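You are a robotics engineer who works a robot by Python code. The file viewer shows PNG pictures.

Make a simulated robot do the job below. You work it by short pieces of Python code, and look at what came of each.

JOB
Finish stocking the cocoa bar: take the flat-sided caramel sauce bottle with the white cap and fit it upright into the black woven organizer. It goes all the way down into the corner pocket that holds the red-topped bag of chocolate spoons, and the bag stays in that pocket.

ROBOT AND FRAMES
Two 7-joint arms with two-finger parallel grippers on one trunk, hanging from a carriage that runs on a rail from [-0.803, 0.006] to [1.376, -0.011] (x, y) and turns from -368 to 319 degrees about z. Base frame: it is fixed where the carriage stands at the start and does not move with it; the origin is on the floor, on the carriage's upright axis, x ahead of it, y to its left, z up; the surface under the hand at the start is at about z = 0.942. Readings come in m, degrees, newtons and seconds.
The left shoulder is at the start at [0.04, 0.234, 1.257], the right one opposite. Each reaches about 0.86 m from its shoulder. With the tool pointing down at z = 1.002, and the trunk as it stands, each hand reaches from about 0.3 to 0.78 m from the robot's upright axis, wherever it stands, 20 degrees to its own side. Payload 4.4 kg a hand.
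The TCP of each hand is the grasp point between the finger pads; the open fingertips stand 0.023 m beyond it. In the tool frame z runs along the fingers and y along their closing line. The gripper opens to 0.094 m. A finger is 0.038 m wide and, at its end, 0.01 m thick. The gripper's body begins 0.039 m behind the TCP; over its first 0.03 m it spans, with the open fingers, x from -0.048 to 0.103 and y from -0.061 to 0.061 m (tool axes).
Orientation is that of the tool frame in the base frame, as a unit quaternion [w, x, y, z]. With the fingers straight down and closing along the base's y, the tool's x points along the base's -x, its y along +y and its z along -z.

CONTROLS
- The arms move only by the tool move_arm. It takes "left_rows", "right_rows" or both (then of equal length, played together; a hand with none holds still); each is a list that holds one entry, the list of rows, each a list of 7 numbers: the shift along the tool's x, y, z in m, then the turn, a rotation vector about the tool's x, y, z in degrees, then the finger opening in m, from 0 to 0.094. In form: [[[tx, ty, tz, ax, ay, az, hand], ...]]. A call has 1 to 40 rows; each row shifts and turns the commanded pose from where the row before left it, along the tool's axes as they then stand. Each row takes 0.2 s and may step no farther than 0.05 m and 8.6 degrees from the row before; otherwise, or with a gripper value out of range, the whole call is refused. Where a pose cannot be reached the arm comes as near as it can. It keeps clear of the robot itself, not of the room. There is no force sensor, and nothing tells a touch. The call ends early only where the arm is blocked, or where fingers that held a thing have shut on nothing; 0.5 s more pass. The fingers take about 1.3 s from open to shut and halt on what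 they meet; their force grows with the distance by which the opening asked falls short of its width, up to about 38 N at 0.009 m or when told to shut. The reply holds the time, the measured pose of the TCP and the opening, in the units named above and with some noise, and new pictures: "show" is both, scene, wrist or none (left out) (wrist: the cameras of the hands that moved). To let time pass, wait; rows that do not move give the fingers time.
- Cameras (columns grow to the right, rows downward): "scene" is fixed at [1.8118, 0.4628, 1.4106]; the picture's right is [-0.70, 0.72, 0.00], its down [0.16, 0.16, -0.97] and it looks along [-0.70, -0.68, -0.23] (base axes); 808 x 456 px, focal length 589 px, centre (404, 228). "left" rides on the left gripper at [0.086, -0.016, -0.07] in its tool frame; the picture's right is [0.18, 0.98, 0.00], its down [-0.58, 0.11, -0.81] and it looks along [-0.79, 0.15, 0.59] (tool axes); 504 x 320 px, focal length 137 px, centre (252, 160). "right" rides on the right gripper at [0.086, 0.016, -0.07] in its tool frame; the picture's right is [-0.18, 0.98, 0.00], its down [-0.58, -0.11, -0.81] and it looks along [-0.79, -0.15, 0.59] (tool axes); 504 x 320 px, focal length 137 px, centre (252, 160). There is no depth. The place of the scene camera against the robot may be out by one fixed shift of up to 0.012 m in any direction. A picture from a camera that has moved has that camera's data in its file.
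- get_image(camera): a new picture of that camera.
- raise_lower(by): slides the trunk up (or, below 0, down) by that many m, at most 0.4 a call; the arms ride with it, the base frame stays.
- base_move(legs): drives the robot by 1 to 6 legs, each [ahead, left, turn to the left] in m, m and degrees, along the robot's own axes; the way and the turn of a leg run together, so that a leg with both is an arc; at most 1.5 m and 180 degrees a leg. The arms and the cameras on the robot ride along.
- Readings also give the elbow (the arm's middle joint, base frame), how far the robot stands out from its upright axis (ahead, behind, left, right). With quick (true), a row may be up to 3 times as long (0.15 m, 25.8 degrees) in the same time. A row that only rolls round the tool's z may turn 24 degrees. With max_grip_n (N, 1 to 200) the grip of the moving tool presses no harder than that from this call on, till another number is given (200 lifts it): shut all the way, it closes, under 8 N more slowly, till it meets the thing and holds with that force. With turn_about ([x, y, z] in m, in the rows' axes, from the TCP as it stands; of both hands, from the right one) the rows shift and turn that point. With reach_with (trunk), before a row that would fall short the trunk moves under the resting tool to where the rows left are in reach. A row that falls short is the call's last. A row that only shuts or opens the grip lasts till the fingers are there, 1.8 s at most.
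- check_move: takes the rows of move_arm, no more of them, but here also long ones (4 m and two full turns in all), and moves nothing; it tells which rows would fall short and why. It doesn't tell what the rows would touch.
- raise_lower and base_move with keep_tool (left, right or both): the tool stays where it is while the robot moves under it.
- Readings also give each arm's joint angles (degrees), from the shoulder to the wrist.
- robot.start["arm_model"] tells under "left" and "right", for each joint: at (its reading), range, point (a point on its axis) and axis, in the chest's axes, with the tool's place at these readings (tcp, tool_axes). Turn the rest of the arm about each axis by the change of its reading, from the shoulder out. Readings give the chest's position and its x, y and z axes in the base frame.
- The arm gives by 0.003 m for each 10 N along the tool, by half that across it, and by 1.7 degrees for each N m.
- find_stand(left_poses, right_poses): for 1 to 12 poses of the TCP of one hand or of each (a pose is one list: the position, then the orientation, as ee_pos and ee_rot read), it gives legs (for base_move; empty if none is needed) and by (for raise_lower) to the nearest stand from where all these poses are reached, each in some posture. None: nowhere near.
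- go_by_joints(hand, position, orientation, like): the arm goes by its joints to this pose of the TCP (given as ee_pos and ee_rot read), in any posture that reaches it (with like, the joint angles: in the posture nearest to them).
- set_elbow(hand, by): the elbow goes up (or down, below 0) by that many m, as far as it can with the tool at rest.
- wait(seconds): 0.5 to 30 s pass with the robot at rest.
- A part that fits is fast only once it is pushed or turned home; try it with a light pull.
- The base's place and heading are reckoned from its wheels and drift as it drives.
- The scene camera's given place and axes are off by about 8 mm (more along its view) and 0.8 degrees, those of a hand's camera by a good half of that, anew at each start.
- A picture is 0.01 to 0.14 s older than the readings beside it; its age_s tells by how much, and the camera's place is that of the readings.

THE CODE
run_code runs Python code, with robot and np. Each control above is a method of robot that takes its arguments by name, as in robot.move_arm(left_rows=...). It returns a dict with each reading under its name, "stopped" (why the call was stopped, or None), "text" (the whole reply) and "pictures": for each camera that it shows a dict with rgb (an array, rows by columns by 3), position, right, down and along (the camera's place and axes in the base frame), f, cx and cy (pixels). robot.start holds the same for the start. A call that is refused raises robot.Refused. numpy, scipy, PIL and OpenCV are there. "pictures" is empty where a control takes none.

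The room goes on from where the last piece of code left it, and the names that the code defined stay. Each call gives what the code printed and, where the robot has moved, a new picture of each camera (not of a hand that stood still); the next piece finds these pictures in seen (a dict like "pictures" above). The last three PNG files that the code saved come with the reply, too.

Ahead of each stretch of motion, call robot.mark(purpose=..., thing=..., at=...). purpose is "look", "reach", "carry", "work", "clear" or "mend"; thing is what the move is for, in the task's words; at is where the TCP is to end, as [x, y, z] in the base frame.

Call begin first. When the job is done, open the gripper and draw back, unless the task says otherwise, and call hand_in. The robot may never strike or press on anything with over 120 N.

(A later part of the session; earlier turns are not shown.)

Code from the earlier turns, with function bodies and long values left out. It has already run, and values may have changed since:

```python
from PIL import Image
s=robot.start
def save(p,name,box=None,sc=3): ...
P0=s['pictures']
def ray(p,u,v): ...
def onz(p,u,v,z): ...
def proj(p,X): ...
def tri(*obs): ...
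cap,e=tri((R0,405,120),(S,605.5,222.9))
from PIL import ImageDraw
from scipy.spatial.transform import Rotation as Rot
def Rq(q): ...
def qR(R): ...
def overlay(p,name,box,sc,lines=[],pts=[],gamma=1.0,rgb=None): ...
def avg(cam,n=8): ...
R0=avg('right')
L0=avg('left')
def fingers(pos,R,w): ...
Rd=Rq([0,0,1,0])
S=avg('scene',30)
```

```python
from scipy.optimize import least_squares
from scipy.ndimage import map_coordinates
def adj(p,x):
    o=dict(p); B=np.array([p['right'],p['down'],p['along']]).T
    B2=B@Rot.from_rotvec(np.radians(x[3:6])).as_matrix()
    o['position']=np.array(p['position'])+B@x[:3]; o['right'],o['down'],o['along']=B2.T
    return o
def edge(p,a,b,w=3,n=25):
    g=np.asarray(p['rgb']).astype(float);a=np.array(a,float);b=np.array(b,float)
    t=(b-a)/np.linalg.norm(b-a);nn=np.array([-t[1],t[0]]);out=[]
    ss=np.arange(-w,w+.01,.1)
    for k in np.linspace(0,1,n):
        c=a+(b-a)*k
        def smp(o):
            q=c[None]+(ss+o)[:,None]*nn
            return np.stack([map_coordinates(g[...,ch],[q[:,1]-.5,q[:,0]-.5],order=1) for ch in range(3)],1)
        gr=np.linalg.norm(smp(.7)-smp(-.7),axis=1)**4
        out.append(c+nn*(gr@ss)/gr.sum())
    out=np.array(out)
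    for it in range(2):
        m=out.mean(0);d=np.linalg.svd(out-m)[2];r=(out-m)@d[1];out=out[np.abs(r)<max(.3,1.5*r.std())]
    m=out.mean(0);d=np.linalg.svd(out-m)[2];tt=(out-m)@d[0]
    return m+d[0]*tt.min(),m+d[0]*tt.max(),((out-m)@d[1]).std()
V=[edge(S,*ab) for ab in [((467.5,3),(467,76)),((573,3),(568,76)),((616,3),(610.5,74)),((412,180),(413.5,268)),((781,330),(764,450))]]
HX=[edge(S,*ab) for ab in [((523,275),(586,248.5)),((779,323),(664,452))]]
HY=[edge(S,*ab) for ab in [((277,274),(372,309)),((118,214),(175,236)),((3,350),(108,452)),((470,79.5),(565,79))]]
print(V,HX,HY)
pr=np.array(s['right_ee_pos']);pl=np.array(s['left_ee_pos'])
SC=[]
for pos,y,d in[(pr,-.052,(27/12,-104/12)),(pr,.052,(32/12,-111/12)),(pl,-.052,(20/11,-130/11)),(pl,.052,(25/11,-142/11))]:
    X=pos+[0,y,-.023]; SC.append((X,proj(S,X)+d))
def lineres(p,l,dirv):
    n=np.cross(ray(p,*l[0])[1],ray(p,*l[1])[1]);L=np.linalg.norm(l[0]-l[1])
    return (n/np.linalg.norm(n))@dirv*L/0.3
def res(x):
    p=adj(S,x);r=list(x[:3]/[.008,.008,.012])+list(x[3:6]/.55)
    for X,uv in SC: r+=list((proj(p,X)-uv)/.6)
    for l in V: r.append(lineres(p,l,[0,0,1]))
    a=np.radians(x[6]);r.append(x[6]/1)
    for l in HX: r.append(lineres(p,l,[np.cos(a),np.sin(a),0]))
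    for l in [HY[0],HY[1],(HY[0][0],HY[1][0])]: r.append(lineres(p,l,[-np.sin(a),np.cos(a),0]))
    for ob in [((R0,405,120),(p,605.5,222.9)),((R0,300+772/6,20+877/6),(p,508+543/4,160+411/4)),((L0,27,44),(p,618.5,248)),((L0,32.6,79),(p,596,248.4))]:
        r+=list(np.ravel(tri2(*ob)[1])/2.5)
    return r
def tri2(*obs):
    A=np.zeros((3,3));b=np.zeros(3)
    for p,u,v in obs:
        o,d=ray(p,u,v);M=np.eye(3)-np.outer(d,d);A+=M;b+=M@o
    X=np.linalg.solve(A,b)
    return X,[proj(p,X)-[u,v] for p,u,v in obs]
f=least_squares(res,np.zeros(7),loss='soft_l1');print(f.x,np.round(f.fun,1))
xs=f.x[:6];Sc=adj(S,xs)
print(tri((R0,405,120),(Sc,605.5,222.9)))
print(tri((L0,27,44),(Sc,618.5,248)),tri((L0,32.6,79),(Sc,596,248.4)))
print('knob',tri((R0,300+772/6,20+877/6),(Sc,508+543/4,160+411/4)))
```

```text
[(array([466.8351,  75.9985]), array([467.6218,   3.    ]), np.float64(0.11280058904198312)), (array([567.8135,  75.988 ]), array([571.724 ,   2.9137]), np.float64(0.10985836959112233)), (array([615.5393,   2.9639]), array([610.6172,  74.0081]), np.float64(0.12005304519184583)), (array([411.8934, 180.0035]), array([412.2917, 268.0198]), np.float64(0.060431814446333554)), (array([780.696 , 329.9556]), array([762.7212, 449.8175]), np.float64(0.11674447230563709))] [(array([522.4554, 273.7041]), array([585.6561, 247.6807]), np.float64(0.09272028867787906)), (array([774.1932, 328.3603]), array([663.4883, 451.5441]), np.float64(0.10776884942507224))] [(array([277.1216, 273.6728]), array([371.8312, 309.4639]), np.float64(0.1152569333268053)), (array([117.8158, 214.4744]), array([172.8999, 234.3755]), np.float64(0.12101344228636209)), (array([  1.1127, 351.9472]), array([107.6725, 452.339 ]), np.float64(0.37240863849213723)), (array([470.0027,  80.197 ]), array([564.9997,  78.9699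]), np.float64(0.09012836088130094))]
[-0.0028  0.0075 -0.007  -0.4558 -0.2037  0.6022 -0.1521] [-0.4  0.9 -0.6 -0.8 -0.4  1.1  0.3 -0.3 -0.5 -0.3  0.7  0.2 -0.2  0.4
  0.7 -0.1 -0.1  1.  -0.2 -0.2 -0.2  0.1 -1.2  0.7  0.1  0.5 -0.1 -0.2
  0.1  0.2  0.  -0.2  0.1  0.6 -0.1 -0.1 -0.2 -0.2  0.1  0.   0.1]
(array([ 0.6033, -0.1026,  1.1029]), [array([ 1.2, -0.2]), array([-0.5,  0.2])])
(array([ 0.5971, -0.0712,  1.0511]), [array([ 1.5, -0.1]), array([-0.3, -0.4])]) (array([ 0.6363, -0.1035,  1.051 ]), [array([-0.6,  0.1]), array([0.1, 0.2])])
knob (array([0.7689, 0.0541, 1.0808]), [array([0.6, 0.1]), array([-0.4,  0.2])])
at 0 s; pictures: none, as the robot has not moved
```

```python
def onplane(p,u,v,X,n):
    o,d=ray(p,u,v);n=np.array(n,float);return o+d*((np.array(X)-o)@n)/(d@n)
def above(p,u,v,xy):
    o,d=ray(p,u,v);t=((np.array(xy[:2])-o[:2])@d[:2])/(d[:2]@d[:2]);return o+d*t
A=lambda u,v:(40+u/9,205+v/9)
B=lambda u,v:(30+u/6,200+v/6)
nb=onz(Sc,*A(510,1143),.948);print('near bottom',nb,'left bottom',onz(Sc,*A(130,840),.948),'along',onz(Sc,*A(885,1060),.948))
for z in(1.02,1.025,1.03):
    print(z,'near',onz(Sc,*A(545,825),z),'left',onz(Sc,*A(80,525),z),'far',onz(Sc,*B(930,217),z),'nearwall',onz(Sc,*A(830,750),z),onz(Sc,*B(1160,400),z),'div',onz(Sc,*A(600,640),z),onz(Sc,*A(780,595),z),'div2',onz(Sc,*B(700,272),z),onz(Sc,*B(775,315),z))
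for x in(1.42,1.44,1.46):
    print(x,'hdr',[onplane(Sc,*A(*uv),[x,0,0],[1,0,0]) for uv in[(325,97),(463,152),(500,445),(362,385)]])
for y in(-.68,-.72,-.76):
    print(y,'stick',[onplane(Sc,*A(*uv),[0,y,0],[0,1,0]) for uv in[(880,495),(720,775)]])
tb=onz(Sc,716,270,.955);print('tree',tb,above(Sc,736,93,tb),above(Sc,665,190,tb),above(Sc,791,190,tb))
print('trunk bottom',onplane(Sc,793,202,[.09,0,0],[1,0,0]),onplane(Sc,683,94,[.09,0,0],[1,0,0]))
g=onz(Sc,176,371,.95);print('green',g,above(Sc,171,268,g));g=onz(Sc,241,398,.95);print('purple',g,above(Sc,233,288,g))
for z in(1.1,1.15,1.2,1.25): print('urn',z,[onz(Sc,*uv,z) for uv in[(374,300),(565,303),(470,270),(470,341)]])
print('coffee',onz(Sc,55,276,.942),above(Sc,40,145,onz(Sc,55,276,.942)),onz(Sc,0,287,.942))
c=onz(Sc,660,272,.95);print('candle',c,above(Sc,662,239,c))
```

```text
near bottom [ 1.481  -0.6995  0.948 ] left bottom [ 1.4786 -0.9695  0.948 ] along [ 1.4069 -0.6862  0.948 ]
1.02 near [ 1.469  -0.6875  1.02  ] left [ 1.4694 -1.008   1.02  ] far [ 1.1431 -1.0139  1.02  ] nearwall [ 1.4085 -0.6912  1.02  ] [ 1.2125 -0.6879  1.02  ] div [ 1.4141 -0.811   1.02  ] [ 1.3714 -0.8151  1.02  ] div2 [ 1.252  -0.9972  1.02  ] [ 1.2593 -0.9081  1.02  ]
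1.025 near [ 1.4736 -0.6725  1.025 ] left [ 1.4739 -0.9889  1.025 ] far [ 1.1519 -0.9947  1.025 ] nearwall [ 1.4138 -0.6762  1.025 ] [ 1.2204 -0.6729  1.025 ] div [ 1.4194 -0.7944  1.025 ] [ 1.3772 -0.7984  1.025 ] div2 [ 1.2594 -0.9782  1.025 ] [ 1.2666 -0.8902  1.025 ]
1.03 near [ 1.4782 -0.6575  1.03  ] left [ 1.4785 -0.9697  1.03  ] far [ 1.1607 -0.9755  1.03  ] nearwall [ 1.4191 -0.6611  1.03  ] [ 1.2283 -0.6579  1.03  ] div [ 1.4247 -0.7778  1.03  ] [ 1.3831 -0.7817  1.03  ] div2 [ 1.2668 -0.9592  1.03  ] [ 1.2739 -0.8724  1.03  ]
1.42 hdr [array([ 1.42  , -0.9355,  1.1331]), array([ 1.42 , -0.84 ,  1.134]), array([ 1.42  , -0.8429,  1.0626]), array([ 1.42  , -0.9395,  1.0592])]
1.44 hdr [array([ 1.44  , -0.8654,  1.1467]), array([ 1.44  , -0.7746,  1.1475]), array([ 1.44  , -0.7774,  1.0797]), array([ 1.44  , -0.8692,  1.0765])]
1.46 hdr [array([ 1.46  , -0.7952,  1.1603]), array([ 1.46  , -0.7093,  1.1611]), array([ 1.46  , -0.7119,  1.0968]), array([ 1.46  , -0.7988,  1.0938])]
-0.68 stick [array([ 1.3954, -0.68  ,  1.0778]), array([ 1.4356, -0.68  ,  1.0241])]
-0.72 stick [array([ 1.3806, -0.72  ,  1.0664]), array([ 1.4222, -0.72  ,  1.0108])]
-0.76 stick [array([ 1.3658, -0.76  ,  1.055 ]), array([ 1.4087, -0.76  ,  0.9975])]
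tree [0.3007 0.0483 0.955 ] [0.3013 0.0461 1.3786] [ 0.346  -0.0749  1.1459] [0.2767 0.1755 1.1654]
trunk bottom [0.09   0.1483 1.1066] [ 0.09   -0.1452  1.3721]
green [ 1.4499 -0.427   0.95  ] [ 1.4411 -0.4233  1.1268]
purple [ 1.4218 -0.271   0.95  ] [ 1.4202 -0.2701  1.1244]
urn 1.1 [array([ 1.2722, -0.1333,  1.1   ]), array([1.0956, 0.0767, 1.1   ]), array([ 1.0649, -0.1185,  1.1   ]), array([1.289 , 0.0569, 1.1   ])]
urn 1.15 [array([ 1.362 , -0.0349,  1.15  ]), array([1.2144, 0.1406, 1.15  ]), array([ 1.1887, -0.0225,  1.15  ]), array([1.376 , 0.1241, 1.15  ])]
urn 1.2 [array([1.4519, 0.0635, 1.2   ]), array([1.3332, 0.2046, 1.2   ]), array([1.3125, 0.0735, 1.2   ]), array([1.4631, 0.1914, 1.2   ])]
urn 1.25 [array([1.5417, 0.162 , 1.25  ]), array([1.452 , 0.2686, 1.25  ]), array([1.4364, 0.1694, 1.25  ]), array([1.5502, 0.2586, 1.25  ])]
coffee [ 1.4219 -1.17    0.942 ] [ 1.4103 -1.1671  1.2732] [ 1.5401 -1.1748  0.942 ]
candle [ 0.3921 -0.0514  0.95  ] [ 0.3929 -0.0538  1.0338]
at 0 s; pictures: none, as the robot has not moved
```

```python
from scipy.spatial import ConvexHull
def ring(c,yaw,a,b,z,n=4,N=72):
    t=np.linspace(0,2*np.pi,N+1);x=a*np.sign(np.cos(t))*np.abs(np.cos(t))**(2/n);y=b*np.sign(np.sin(t))*np.abs(np.sin(t))**(2/n)
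    cs,sn=np.cos(np.radians(yaw)),np.sin(np.radians(yaw))
    return np.stack([c[0]+cs*x-sn*y,c[1]+sn*x+cs*y,np.full_like(x,z)],1)
def hd(p,P,pts):
    h=ConvexHull(proj(p,P));return (np.array(pts)@h.equations[:,:2].T+h.equations[:,2]).max(1)
r6=lambda L:[(300+u/6,20+v/6) for u,v in L]
l5=lambda L:[(u/5,v/5) for u,v in L]
s10=lambda L:[(570+u/10,210+v/10) for u,v in L]
bR=r6([(198,347),(215,310),(285,228),(335,185),(368,171),(450,222),(550,290),(650,355),(720,402),(250,425),(300,495),(360,580)])
bL=l5([(420,22),(490,105),(499,170),(480,243),(400,287),(250,357),(100,427),(100,15),(10,30)])
bS=s10([(192,330),(181,560),(168,780),(215,842),(492,320),(473,570)])
cR=r6([(773,545),(740,514),(680,519),(600,550),(520,608),(493,650),(530,688),(600,680),(690,637),(750,590)])
cS=s10([(246,160),(245,215),(460,170),(456,225),(350,108)])
def mdl(x):
    c=x[:2];return np.vstack([ring(c,x[2],x[3],x[4],.944,x[5]),ring(c,x[2],x[3],x[4],1.075,x[5])]),ring(c,0,x[6],x[6],x[7],2),np.vstack([ring(c,0,x[6],x[6],x[7],2),ring(c,0,x[6],x[6],x[7]-.03,2)])
def res(x):
    b,ct,cc=mdl(x);r_=adj(R0,x[8:14]);l_=adj(L0,x[14:20]);s_=adj(Sc,x[20:26])
    pri=np.array([.003]*3+[.3]*3)
    return np.r_[hd(r_,b,bR)/.5,hd(l_,b,bL)/.7,hd(s_,b,bS)/.4,hd(r_,ct,cR)/.5,hd(s_,cc,cS)/.4,x[8:14]/pri,x[14:20]/pri,x[20:26]/pri*1.5,(x[5]-4)/1.5]
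f=least_squares(res,np.r_[.603,-.103,-42,.034,.021,4,.021,1.103,np.zeros(18)],x_scale=np.r_[.001,.001,1,.001,.001,1,.001,.001,([.001]*3+[.1]*3)*3])
print(f.x,np.round(f.fun,1));xb=f.x
c=xb[:2];Ls=[ring(c,xb[2],xb[3],xb[4],.944,xb[5]),ring(c,xb[2],xb[3],xb[4],1.07,xb[5]),ring(c,0,xb[6],xb[6],xb[7],2),ring(c,0,xb[6],xb[6],xb[7]-.025,2)]
overlay(adj(R0,xb[8:14]),'a.png',(320,35,450,150),7,Ls,gamma=.8)
overlay(adj(L0,xb[14:20]),'b.png',(0,0,130,110),7,Ls,gamma=.8)
overlay(adj(Sc,xb[20:26]),'c.png',(570,210,640,310),9,Ls)
```

```text
[  0.6087  -0.1002 -37.5825   0.0305   0.019    3.256    0.0219   1.1038
   0.0002   0.0024  -0.0017  -0.0919   0.0538   0.0939   0.0003   0.0005
   0.0003  -0.0571   0.0103  -0.0206   0.       0.0001   0.0004  -0.0074
  -0.0468   0.0459] [-0.3  0.4  0.8  0.1 -0.1 -0.9 -0.8  0.2  1.1 -1.4 -0.8  0.2  1.3 -0.5
 -0.6 -0.2  0.9  0.2 -0.5  0.3 -0.7  1.1  0.2 -0.1 -0.   0.7  0.7 -1.2
 -0.2  0.3  0.3 -0.2 -0.4  0.3  1.1  0.1 -0.1  0.8  0.2  0.3  0.4 -0.
  0.1  0.8 -0.6 -0.3  0.2  0.3  0.1  0.2  0.1 -0.2  0.  -0.1  0.   0.1
  0.2 -0.  -0.2  0.2 -0.5]
at 0 s; pictures: a.png, b.png, c.png
```

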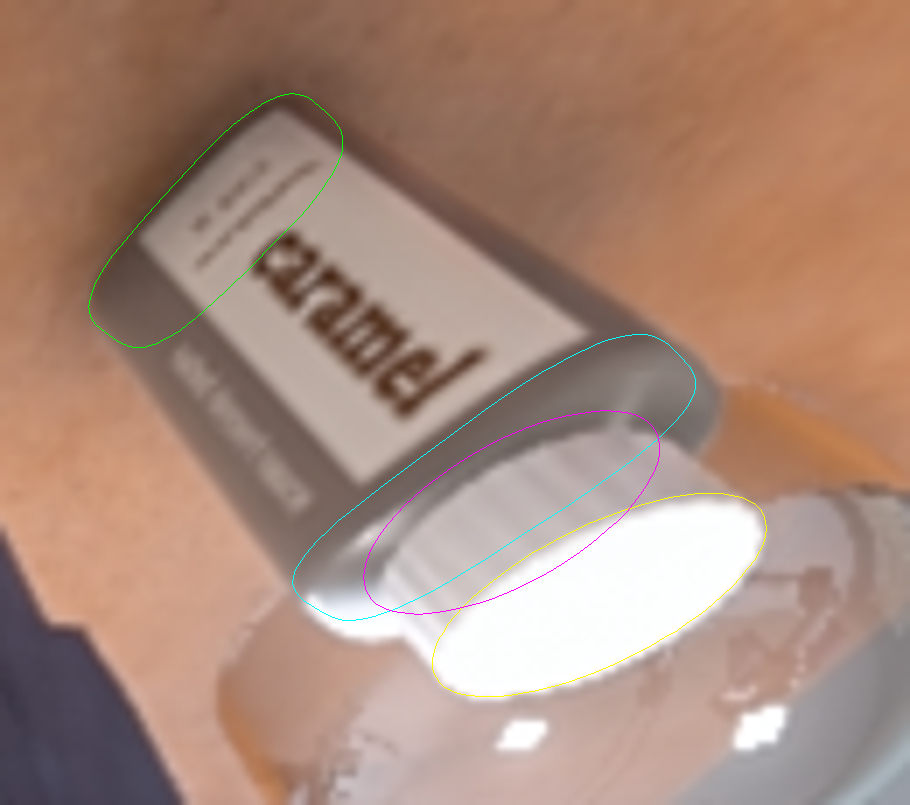

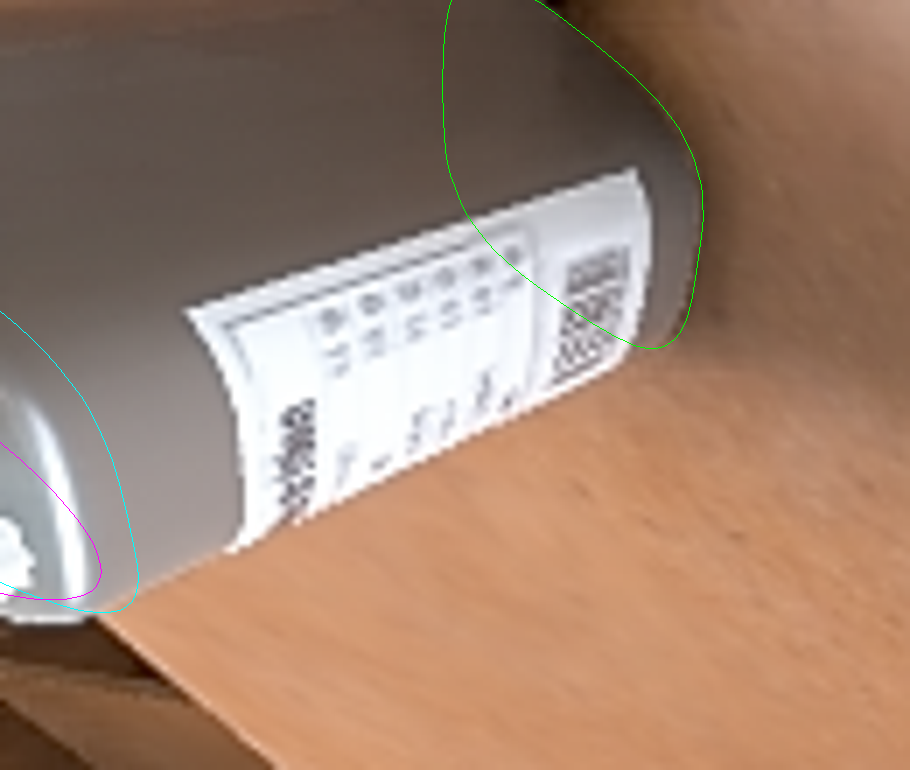

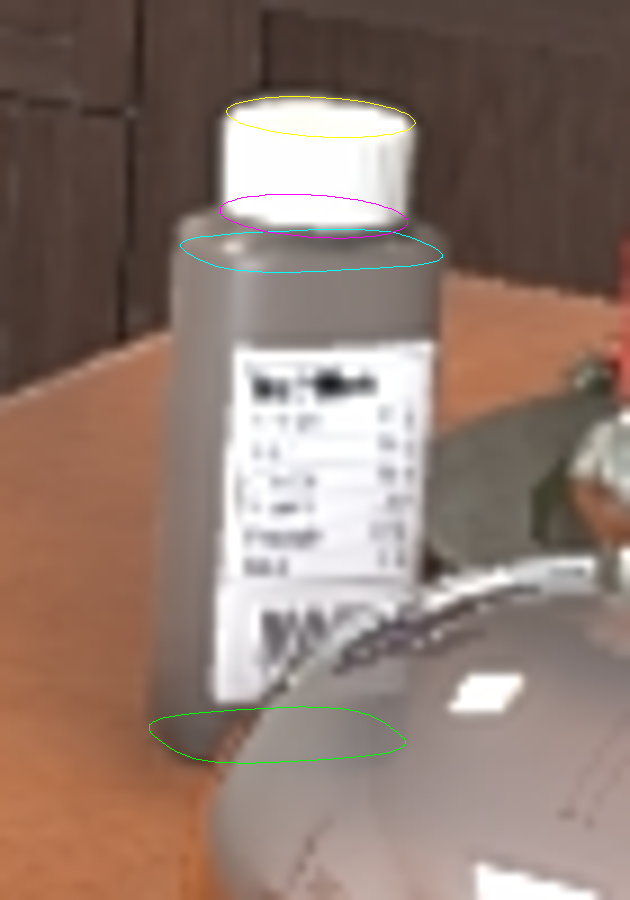

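```python
from scipy.interpolate import make_interp_spline
from scipy.spatial.transform import Slerp
st=dict(s)
def Rz(a): return Rot.from_euler('z',a,degrees=True).as_matrix()
def pose(h='right'): return np.array(st[h+'_ee_pos']),Rq(st[h+'_ee_rot'])
def bez(P,t):
    P=[np.array(p,float) for p in P]
    while len(P)>1: P=[a*(1-t)+b*t for a,b in zip(P,P[1:])]
    return P[0]
def rows(ctrl,R1,w,n,h='right',w0=None,ease=True,start=None):
    p,R=start or pose(h);P=[p]+list(ctrl);R1=R if R1 is None else R1
    ts=np.linspace(0,1,200);pts=np.array([bez(P,t) for t in ts]);L=np.r_[0,np.cumsum(np.linalg.norm(np.diff(pts,axis=0),axis=1))]+ts*1e-9
    sl=Slerp([0,1],Rot.from_matrix([R,R1]));out=[]
    for i in range(1,n+1):
        u=i/n
        if ease: u=.3*u+.7*(3*u*u-2*u**3)
        u=min(u,1);q=bez(P,np.interp(u*L[-1],L,ts));Q=sl(u).as_matrix()
        out.append([float(v) for v in np.r_[R.T@(q-p),Rot.from_matrix(R.T@Q).as_rotvec(degrees=True),w if w0 is None else w0+(w-w0)*u]]);p,R=q,Q
    return [out]
def upd(r,show=True):
    st.update({k:v for k,v in r.items() if k!='pictures'})
    if show: print(r['text'])
    return r
Rg=Rz(-39)@Rd
rw=rows([[.607,-.101,1.169],[.607,-.101,1.142]],Rg,.094,9)
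ck=robot.check_move(right_rows=rw);print(ck['text'])
```

```text
every row is in reach
at 0 s; pictures: scene
```

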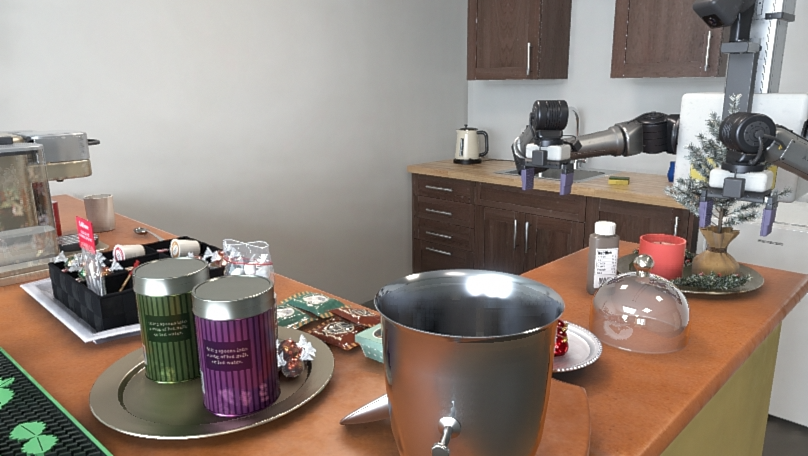

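```python
robot.mark(purpose='reach',thing='caramel sauce bottle',at=[.607,-.101,1.073])
r=upd(robot.move_arm(right_rows=rw))
R1=avg('right');S1=avg('scene');pose1=pose()
overlay(adj(R1,xb[8:14]),'a.png',(130,0,380,200),5,Ls,gamma=.8)
overlay(adj(S1,xs),'b.png',(550,140,670,310),6,Ls+fingers(*pose(),.094))
```

```text
t: 2.2
left_ee_pos: [0.6019, 0.1554, 1.1527]
left_ee_rot: [0.0, 0.0, 1.0, 0.0]
left_grip_width: 0.0942
left_joint angles: [75.6, 24.1, -55.7, 82.0, 71.3, -115.2, 49.7]
left_elbow: [0.3874, 0.3626, 1.1865]
right_ee_pos: [0.6068, -0.1019, 1.1438]
right_ee_rot: [-0.002, 0.334, 0.943, -0.001]
right_grip_width: 0.0939
right_joint angles: [87.2, 21.9, -77.2, 77.7, 85.0, -101.1, 94.1]
right_elbow: [0.3978, -0.3438, 1.2465]
right joints allow a turn about the tool's z of: [80.0, -260.0]
trunk travel left (down, up): [-0.394, 0.376]
robot x, y, heading: [0.0023, -0.0018, -0.3]
stands out: [0.661, 0.094, 0.448, 0.423]
chest position: [-0.0005, 0.0009, 1.2567]
chest axes: [[1.0, 0.0, -0.0001], [0.0, 1.0, 0.0], [0.0001, 0.0, 1.0]]
at 2 s; pictures: scene, right, a.png, b.png
```

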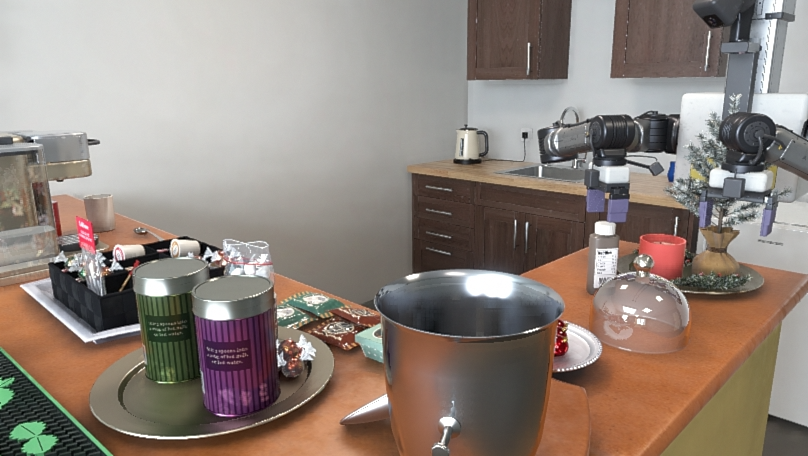

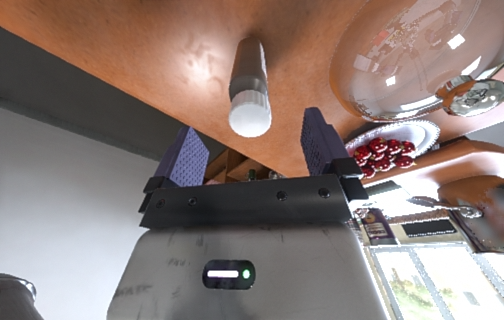

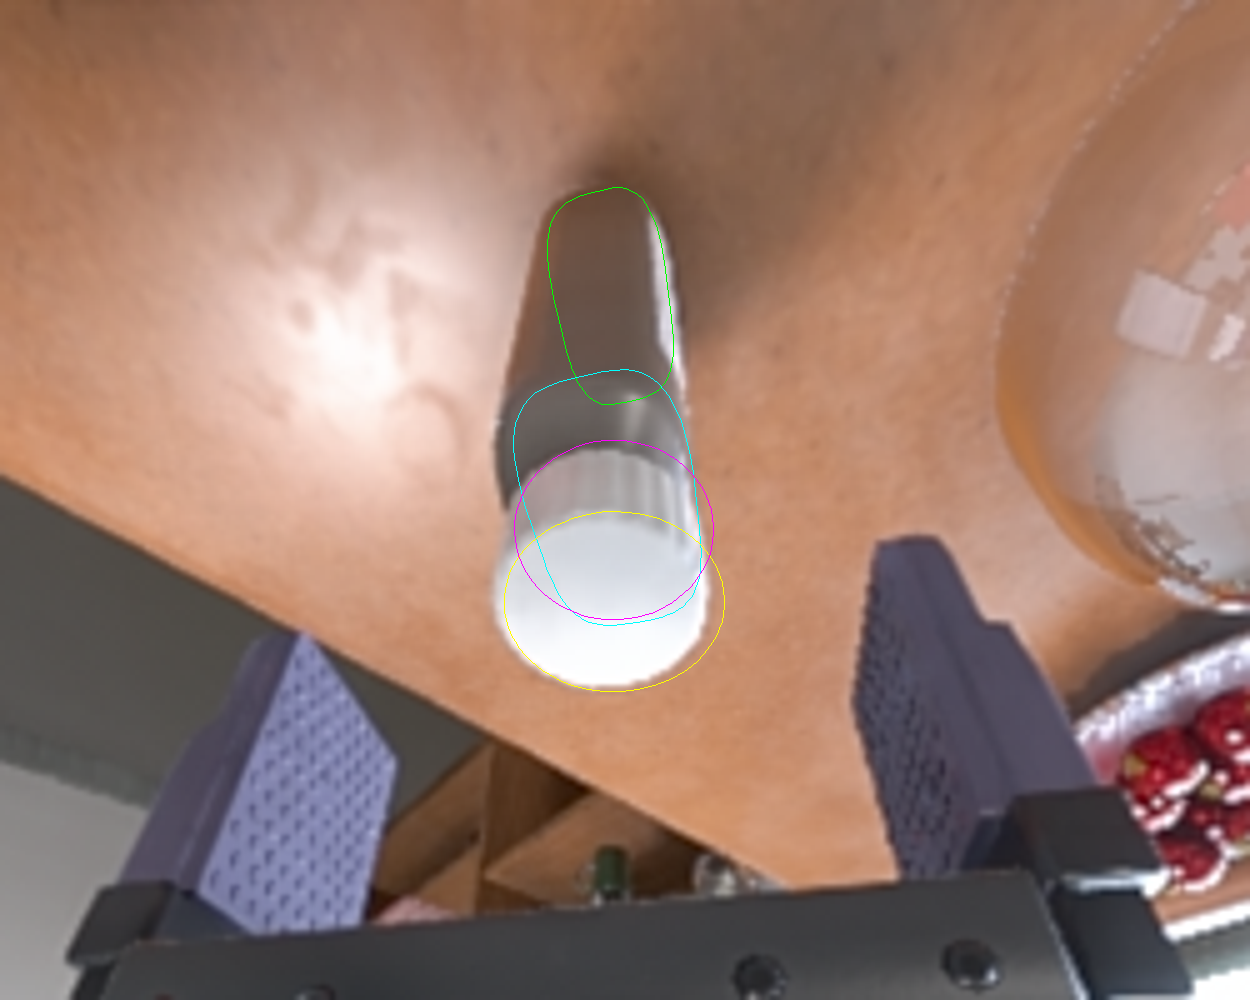

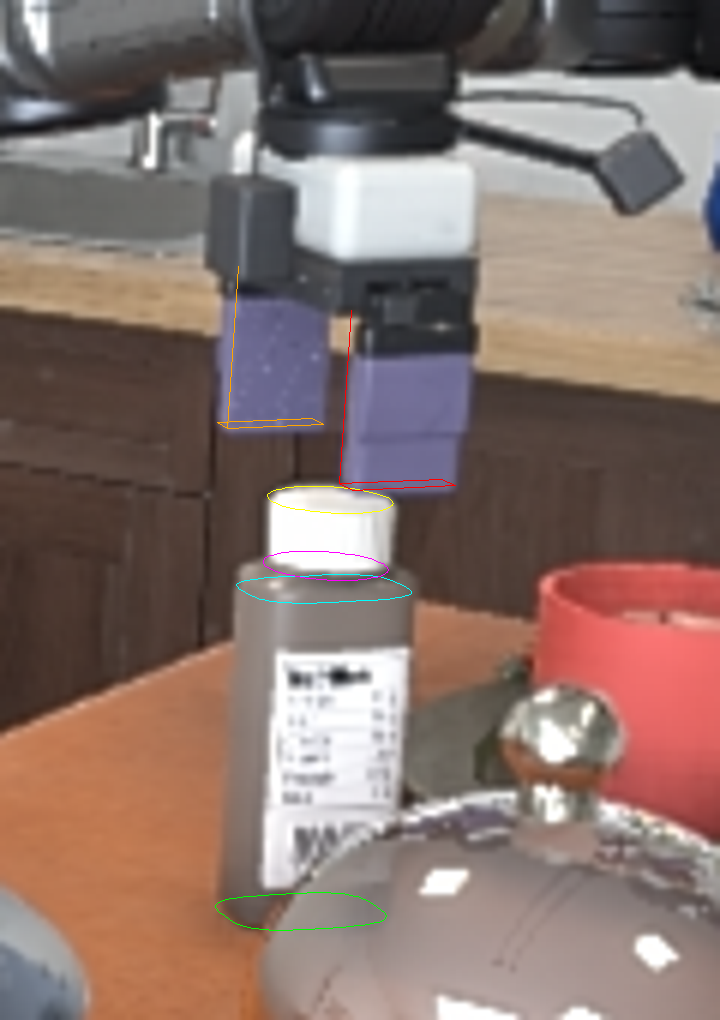

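```python
q5=lambda L:[(130+u/5,v/5) for u,v in L]
bR1=q5([(546,208),(575,191),(620,186),(655,205),(672,270),(684,370),(525,290),(505,380),(495,440)])
cR1=q5([(494,595),(510,645),(550,678),(605,687),(670,668),(708,605),(690,550),(600,512),(530,535)])
def res2(x):
    r=res(x);b,ct,cc=mdl(x);r_=adj(R1,x[8:14])
    return np.r_[r,hd(r_,b,bR1)/.4,hd(r_,ct,cR1)/.4]
f=least_squares(res2,xb,x_scale=np.r_[.001,.001,1,.001,.001,1,.001,.001,([.001]*3+[.1]*3)*3]);print(f.x,np.round(f.fun,1));xb=f.x
p,R=pose();print(R.T@(R1['position']-p),R1['position'],seen['right']['position'])
r_=adj(R0,xb[8:14])
for z in(1.055,1.06,1.065):
    a,b=[onz(r_,320+u/7,35+v/7,z) for u,v in[(360,486),(591,333)]];print(z,a,b,np.degrees(np.arctan2(*(a-b)[1::-1])))
```

```text
[  0.6078  -0.0994 -41.4353   0.03     0.0211   3.2625   0.0213   1.1018
   0.0028  -0.0001  -0.0001  -0.2389   0.0424  -0.1546   0.004    0.001
  -0.002   -0.1574   0.081    0.017    0.0003   0.0003   0.001   -0.0381
  -0.0072   0.0659] [-1.  -1.6 -0.1 -0.2 -0.4 -1.6 -1.2  0.   0.8 -0.7 -0.3  0.5  2.9 -0.2
 -2.5 -0.2  0.8 -0.1 -1.  -0.6 -1.6  0.9 -0.1 -0.4  1.   0.3  0.4 -0.2
  1.1  1.3  1.   0.4  0.1  0.4  1.   0.1  0.1  1.5  0.8  1.1  1.1  1.1
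  0.9 -0.  -0.  -0.8  0.1 -0.5  1.3  0.3 -0.7 -0.5  0.3  0.1  0.2  0.1
  0.5 -0.2 -0.   0.3 -0.5  1.2  0.6 -0.4  0.9  1.3  0.8  0.8  1.4  0.2
 -0.6 -0.4  0.4 -0.6 -0.4 -0.8 -0.3 -0.8 -1.4]
[ 0.0868  0.0178 -0.0677] [ 0.5509 -0.0334  1.2117] [ 0.5509 -0.0334  1.2117]
1.055 [ 0.6115 -0.112   1.055 ] [ 0.5851 -0.0861  1.055 ] -44.38254653476232
1.06 [ 0.6076 -0.1161  1.06  ] [ 0.5819 -0.0909  1.06  ] -44.38254653476232
1.065 [ 0.6037 -0.1202  1.065 ] [ 0.5787 -0.0957  1.065 ] -44.38254653476223
at 2 s; pictures: none, as the robot has not moved
```

```python
cmd=[np.array([.607,-.101,1.142]),Rg]
Rg2=Rz(-41.5)@Rd;pg=np.array([.6075,-.1003,1.072])
rw=rows([pg],Rg2,.066,4,w0=.094,start=cmd)
rw[0].append([0,0,0,0,0,0,0.0])
r=upd(robot.move_arm(right_rows=rw,max_grip_n=32));cmd=[pg,Rg2]
R2=avg('right');S2=avg('scene')
c=xb[:2];Ls=[ring(c,xb[2],xb[3],xb[4],.944,xb[5]),ring(c,xb[2],xb[3],xb[4],1.07,xb[5]),ring(c,0,xb[6],xb[6],xb[7],2)]
overlay(adj(R2,xb[8:14]),'a.png',(130,30,380,230),5,Ls,gamma=.8)
overlay(adj(S2,xs),'b.png',(550,160,670,310),6,Ls)
```

```text
t: 4.3
left_ee_pos: [0.6021, 0.1555, 1.1527]
left_ee_rot: [0.0, 0.0, 1.0, 0.0]
left_grip_width: 0.0942
left_joint angles: [75.5, 24.1, -55.7, 82.0, 71.3, -115.1, 49.7]
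left_elbow: [0.3871, 0.3659, 1.1871]
right_ee_pos: [0.6053, -0.1016, 1.0724]
right_ee_rot: [0.0, 0.353, 0.936, -0.001]
right_grip_width: 0.0427
right_joint angles: [81.7, 22.4, -80.1, 78.3, 81.2, -95.1, 96.2]
right_elbow: [0.3949, -0.3498, 1.2119]
right joints allow a turn about the tool's z of: [80.0, -260.0]
trunk travel left (down, up): [-0.394, 0.376]
robot x, y, heading: [0.0023, -0.0018, -0.3]
stands out: [0.661, 0.094, 0.448, 0.425]
chest position: [0.0001, 0.0007, 1.2577]
chest axes: [[1.0, 0.0, 0.0], [0.0, 1.0, 0.0], [0.0, 0.0, 1.0]]
at 4 s; pictures: scene, right, a.png, b.png
```

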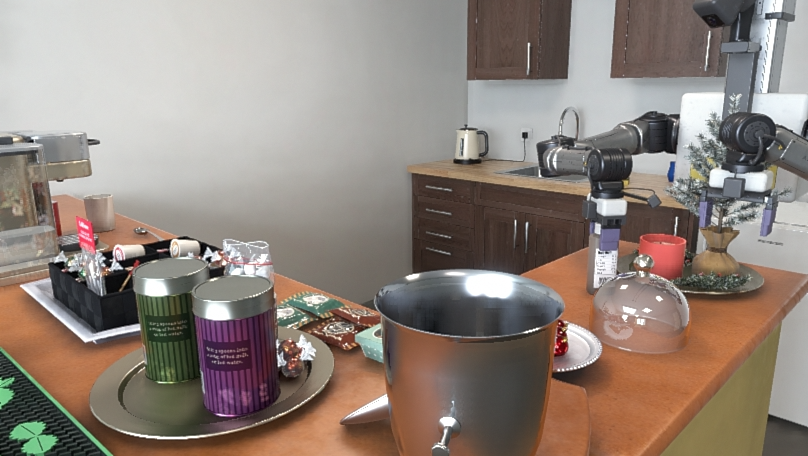

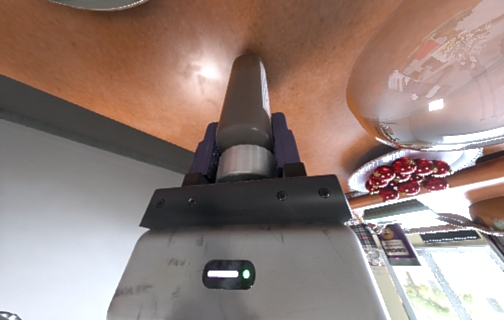

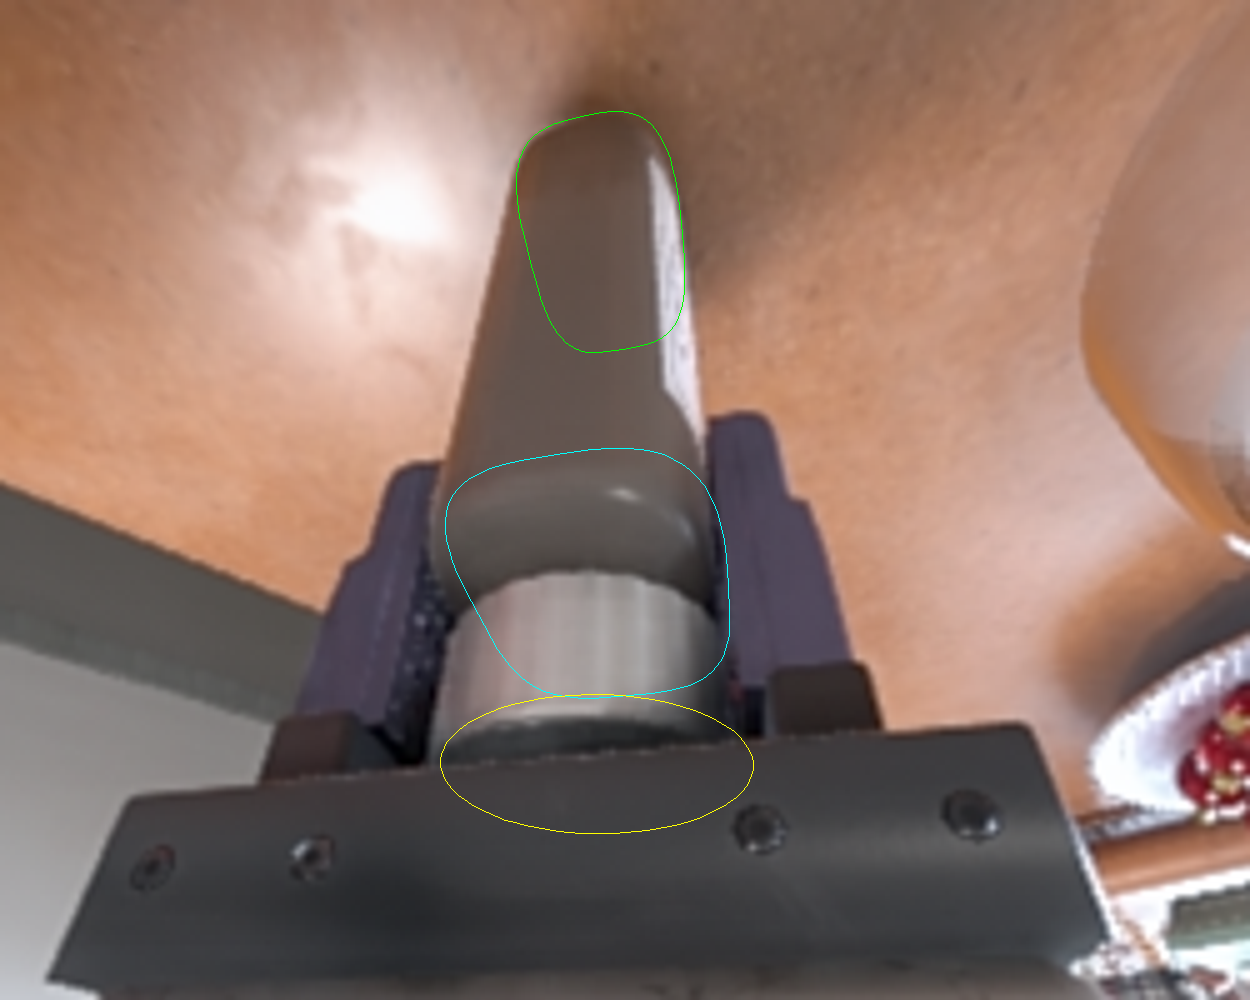

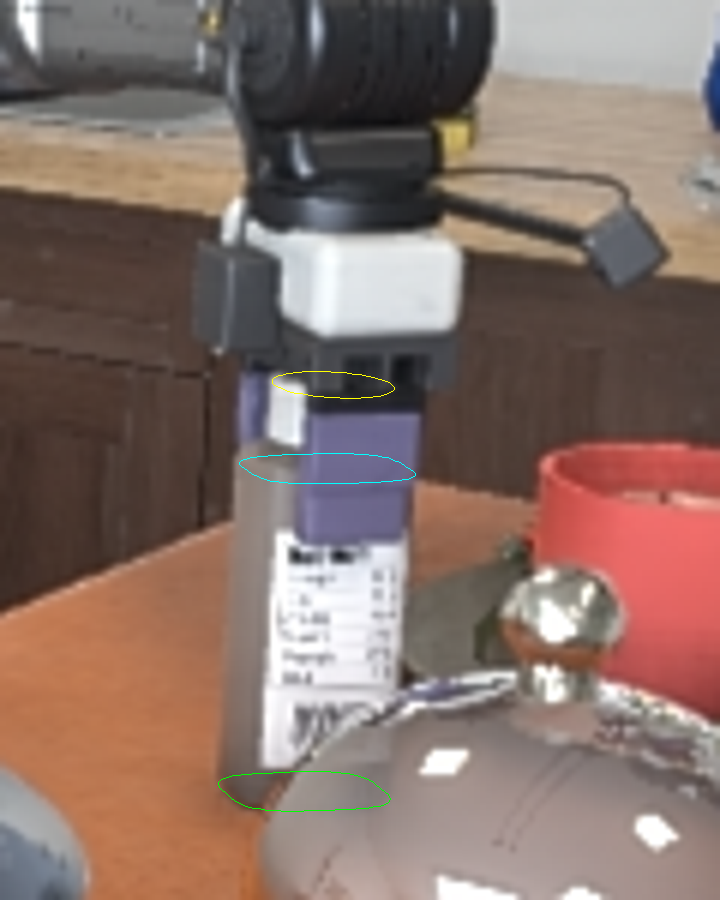

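```python
import cv2
def rect(p,az,el,f=500,W=1000,H=700):
    al=np.array([np.cos(np.radians(el))*np.cos(np.radians(az)),np.cos(np.radians(el))*np.sin(np.radians(az)),np.sin(np.radians(el))])
    ri=np.array([np.sin(np.radians(az)),-np.cos(np.radians(az)),0]);dn=np.cross(al,ri)
    u,v=np.meshgrid(np.arange(W)+.5,np.arange(H)+.5);D=al+ri*((u-W/2)/f)[...,None]+dn*((v-H/2)/f)[...,None]
    uv=proj(p,p['position']+D).astype('float32')-.5;uv[D@p['along']<=0]=-9
    return dict(rgb=cv2.remap(np.asarray(p['rgb']).astype('float32'),uv[...,0],uv[...,1],cv2.INTER_CUBIC).clip(0,255),position=p['position'],right=ri,down=dn,along=al,f=f,cx=W/2,cy=H/2)
overlay(rect(R2,-5,-5),'a.png',(0,0,1000,700),1,pts=[[1.86,-.23,1.35],[1.8,.07,1.4],[1.28,0,1.35]])
overlay(rect(L0,-35,-5),'b.png',(0,0,1000,700),1,pts=[[1.4,-.745,1.3],[1.4,-.745,1.6]])
overlay(rect(R0,-55,-5),'c.png',(0,0,1000,700),1,pts=[[1.0,-.745,1.3],[1.0,-.745,1.6]])
AM=s['arm_model']['right']
def fk(q):
    T=np.eye(4);el=None
    for i in range(7):
        Rm=Rot.from_rotvec(np.array(AM['axis'][i])*np.radians(q[i]-AM['at'][i])).as_matrix();pt=np.array(AM['point'][i])
        if i==3: el=T[:3,:3]@pt+T[:3,3]
        M=np.eye(4);M[:3,:3]=Rm;M[:3,3]=pt-Rm@pt;T=T@M
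    return T[:3,:3]@AM['tcp']+T[:3,3],T[:3,:3]@np.array(AM['tool_axes']).T,el
def ik(p,R,q0):
    rg=np.array(AM['range'])
    f=least_squares(lambda q:np.r_[(fk(q)[0]-p)*1000,Rot.from_matrix(fk(q)[1]@R.T).as_rotvec(degrees=True)*3,(q-q0)*.01],np.clip(q0,rg[:,0]+.1,rg[:,1]-.1),bounds=rg.T);return f.x,np.abs(f.fun[:6]).max()
q0=np.array(st['right_joint angles'])
for bx,hd_,cz in[(1.28,-35,1.48),(1.25,-30,1.48),(1.28,-40,1.48)]:
    for z in(1.28,1.075):
        q,e=ik(Rz(-hd_)@(np.array([1.41,-.745,z])-[bx,-.01,cz]),Rz(-90-hd_)@Rd,q0);print(bx,hd_,z,q.round(0),round(e,2),Rz(hd_)@fk(q)[2]+[bx,-.01,cz])
```

```text
1.28 -35 1.28 [ 77.  68. -78.  82.  85. -89.  68.] 0.0 [ 1.1196 -0.5948  1.4494]
1.28 -35 1.075 [ 59.  59. -83.  67.  83. -66.  63.] 0.0 [ 1.1591 -0.5842  1.3715]
1.25 -30 1.28 [ 77.  72. -79.  83.  86. -88.  70.] 0.0 [ 1.1151 -0.6041  1.4537]
1.25 -30 1.075 [ 58.  63. -83.  68.  84. -65.  65.] 0.0 [ 1.1564 -0.5945  1.3784]
1.28 -40 1.28 [ 78.  60. -78.  77.  84. -90.  67.] 0.0 [ 1.1235 -0.5874  1.4429]
1.28 -40 1.075 [ 61.  51. -82.  61.  81. -69.  61.] 0.0 [ 1.1615 -0.571   1.3592]
at 4 s; pictures: a.png, b.png, c.png
```

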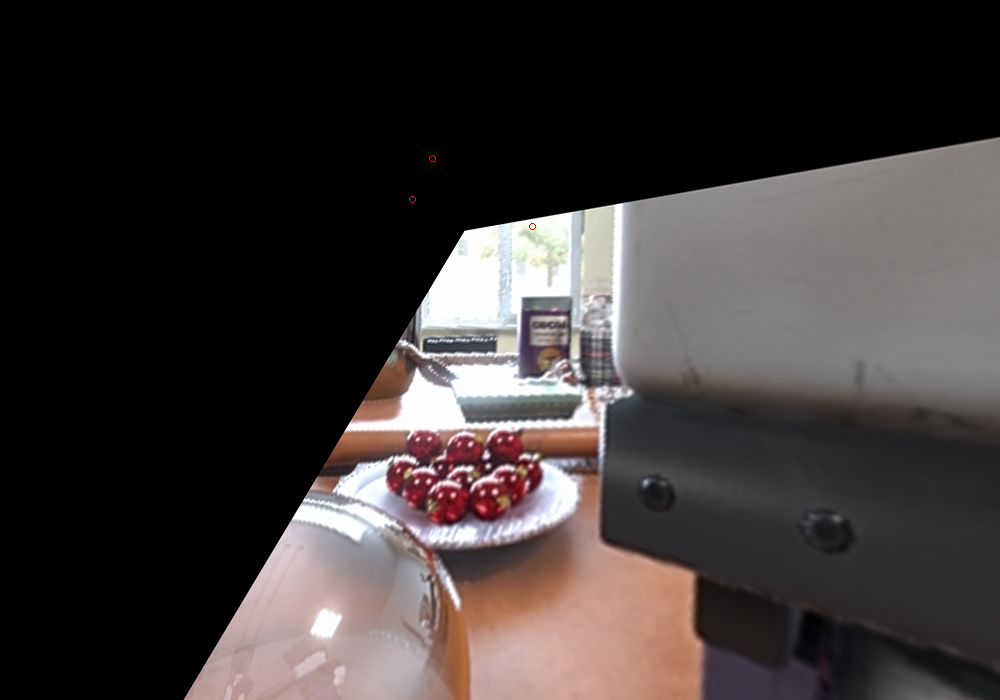

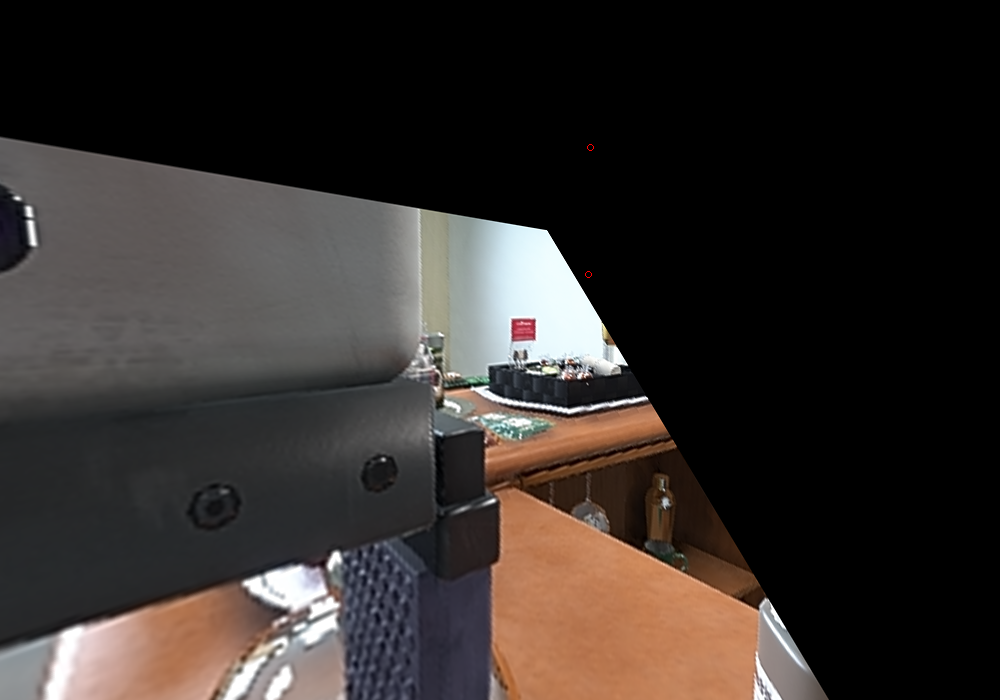

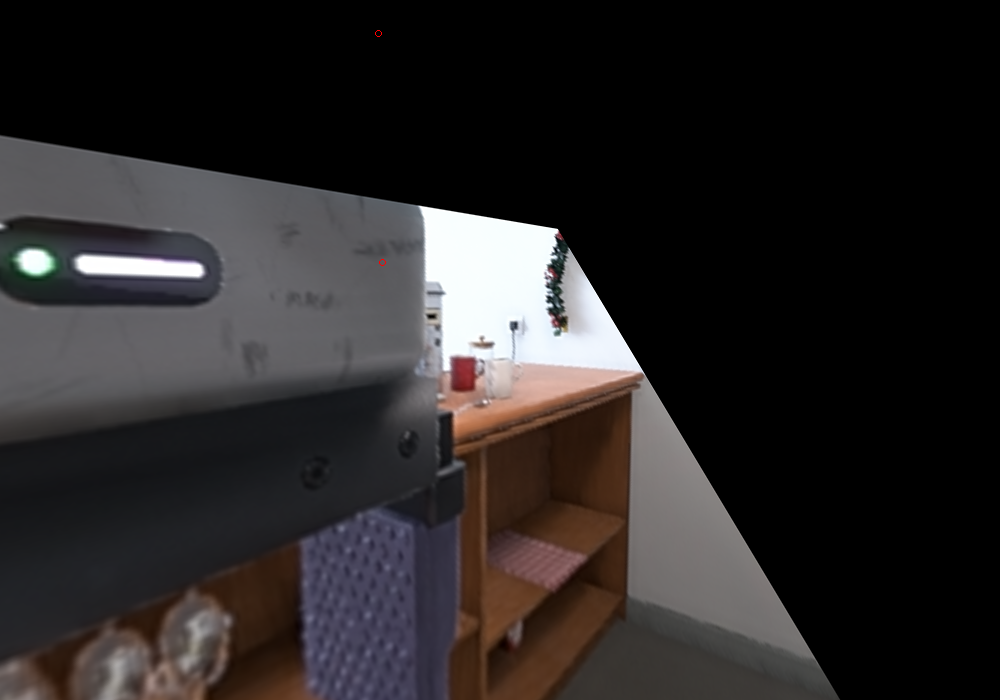

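```python
L1=avg('left',16)
Lr=rect(L1,-41,-10,f=2500,W=1200,H=800)
overlay(Lr,'a.png',(0,0,1200,800),1,gamma=.7)
```

```text
at 4 s; pictures: a.png
```

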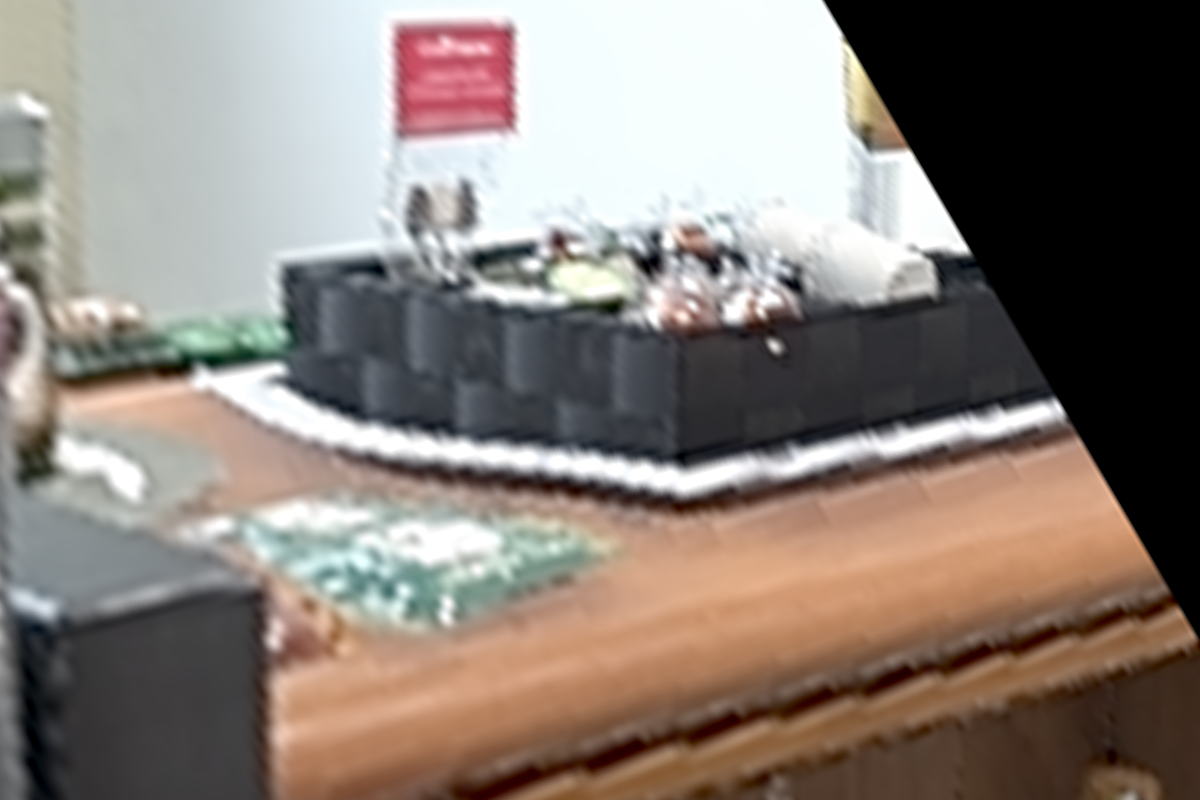

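```python
for n,a,b in[('hdr top +y',(395,22),A(463,152)),('hdr top -y',(515,23),A(325,97)),('hdr bot +y',(397,137),A(500,445)),('hdr bot -y',(517,130),A(362,385)),('corner top',(281,264),A(545,825)),('corner bot',(290,385),A(510,1143))]:
    print(n,*tri((Lr,*a),(Sc,*b)))
zr=tri((Lr,281,264),(Sc,*A(545,825)))[0][2];zb=tri((Lr,290,385),(Sc,*A(510,1143)))[0][2]
z=zr
print('near',onz(Sc,*A(545,825),z),'left',onz(Sc,*A(80,525),z),'far',onz(Sc,*B(930,217),z),'nearwall',onz(Sc,*A(830,750),z),onz(Sc,*B(1160,400),z),'div',onz(Sc,*A(600,640),z),onz(Sc,*A(780,595),z),'div2',onz(Sc,*B(700,272),z),onz(Sc,*B(775,315),z))
print(onz(Lr,680,337,zr),onz(Lr,680,463,zb))
g=onz(Sc,176,371,zb);print('green',g,above(Sc,171,268,g));g=onz(Sc,241,398,zb);print('purple',g,above(Sc,233,288,g))
g=onz(Sc,55,276,zb);print('coffee',g,above(Sc,40,145,g))
Rr=rect(R2,-5,-5);print('purple',tri((Rr,546,297),(Sc,233,288)))
overlay(rect(R1,0,-8,f=900),'a.png',(0,0,1000,700),1)
```

```text
hdr top +y [ 1.4981 -0.5842  1.1903] [array([-1.2,  6.7]), array([-0.2, -1.9])]
hdr top -y [ 1.4987 -0.6591  1.1892] [array([-0.9,  5.1]), array([-0.2, -1.5])]
hdr bot +y [ 1.4988 -0.5845  1.1343] [array([-1.9,  8.2]), array([-0.3, -2.4])]
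hdr bot -y [ 1.4994 -0.6597  1.1333] [array([-2.2, 10. ]), array([-0.4, -2.9])]
corner top [ 1.5175 -0.5284  1.0762] [array([-1.7,  6.1]), array([-0.3, -1.8])]
corner bot [ 1.5279 -0.5388  1.0145] [array([-2. ,  6.5]), array([-0.4, -2. ])]
near [ 1.5203 -0.5189  1.0762] left [ 1.5206 -0.7926  1.0762] far [ 1.242  -0.7977  1.0762] nearwall [ 1.4685 -0.5221  1.0762] [ 1.3012 -0.5192  1.0762] div [ 1.4734 -0.6244  1.0762] [ 1.4369 -0.6278  1.0762] div2 [ 1.335  -0.7834  1.0762] [ 1.3412 -0.7073  1.0762]
[ 1.2328 -0.5268  1.0762] [ 1.2721 -0.5637  1.0145]
green [ 1.5024 -0.3003  1.0145] [ 1.4949 -0.297   1.1662]
purple [ 1.4783 -0.1663  1.0145] [ 1.4769 -0.1656  1.1642]
coffee [ 1.4842 -0.9135  1.0145] [ 1.4745 -0.9111  1.2938]
purple (array([ 1.4616, -0.1945,  1.1569]), [array([-0.6,  1.8]), array([-0.5, -2.7])])
at 4 s; pictures: a.png
```

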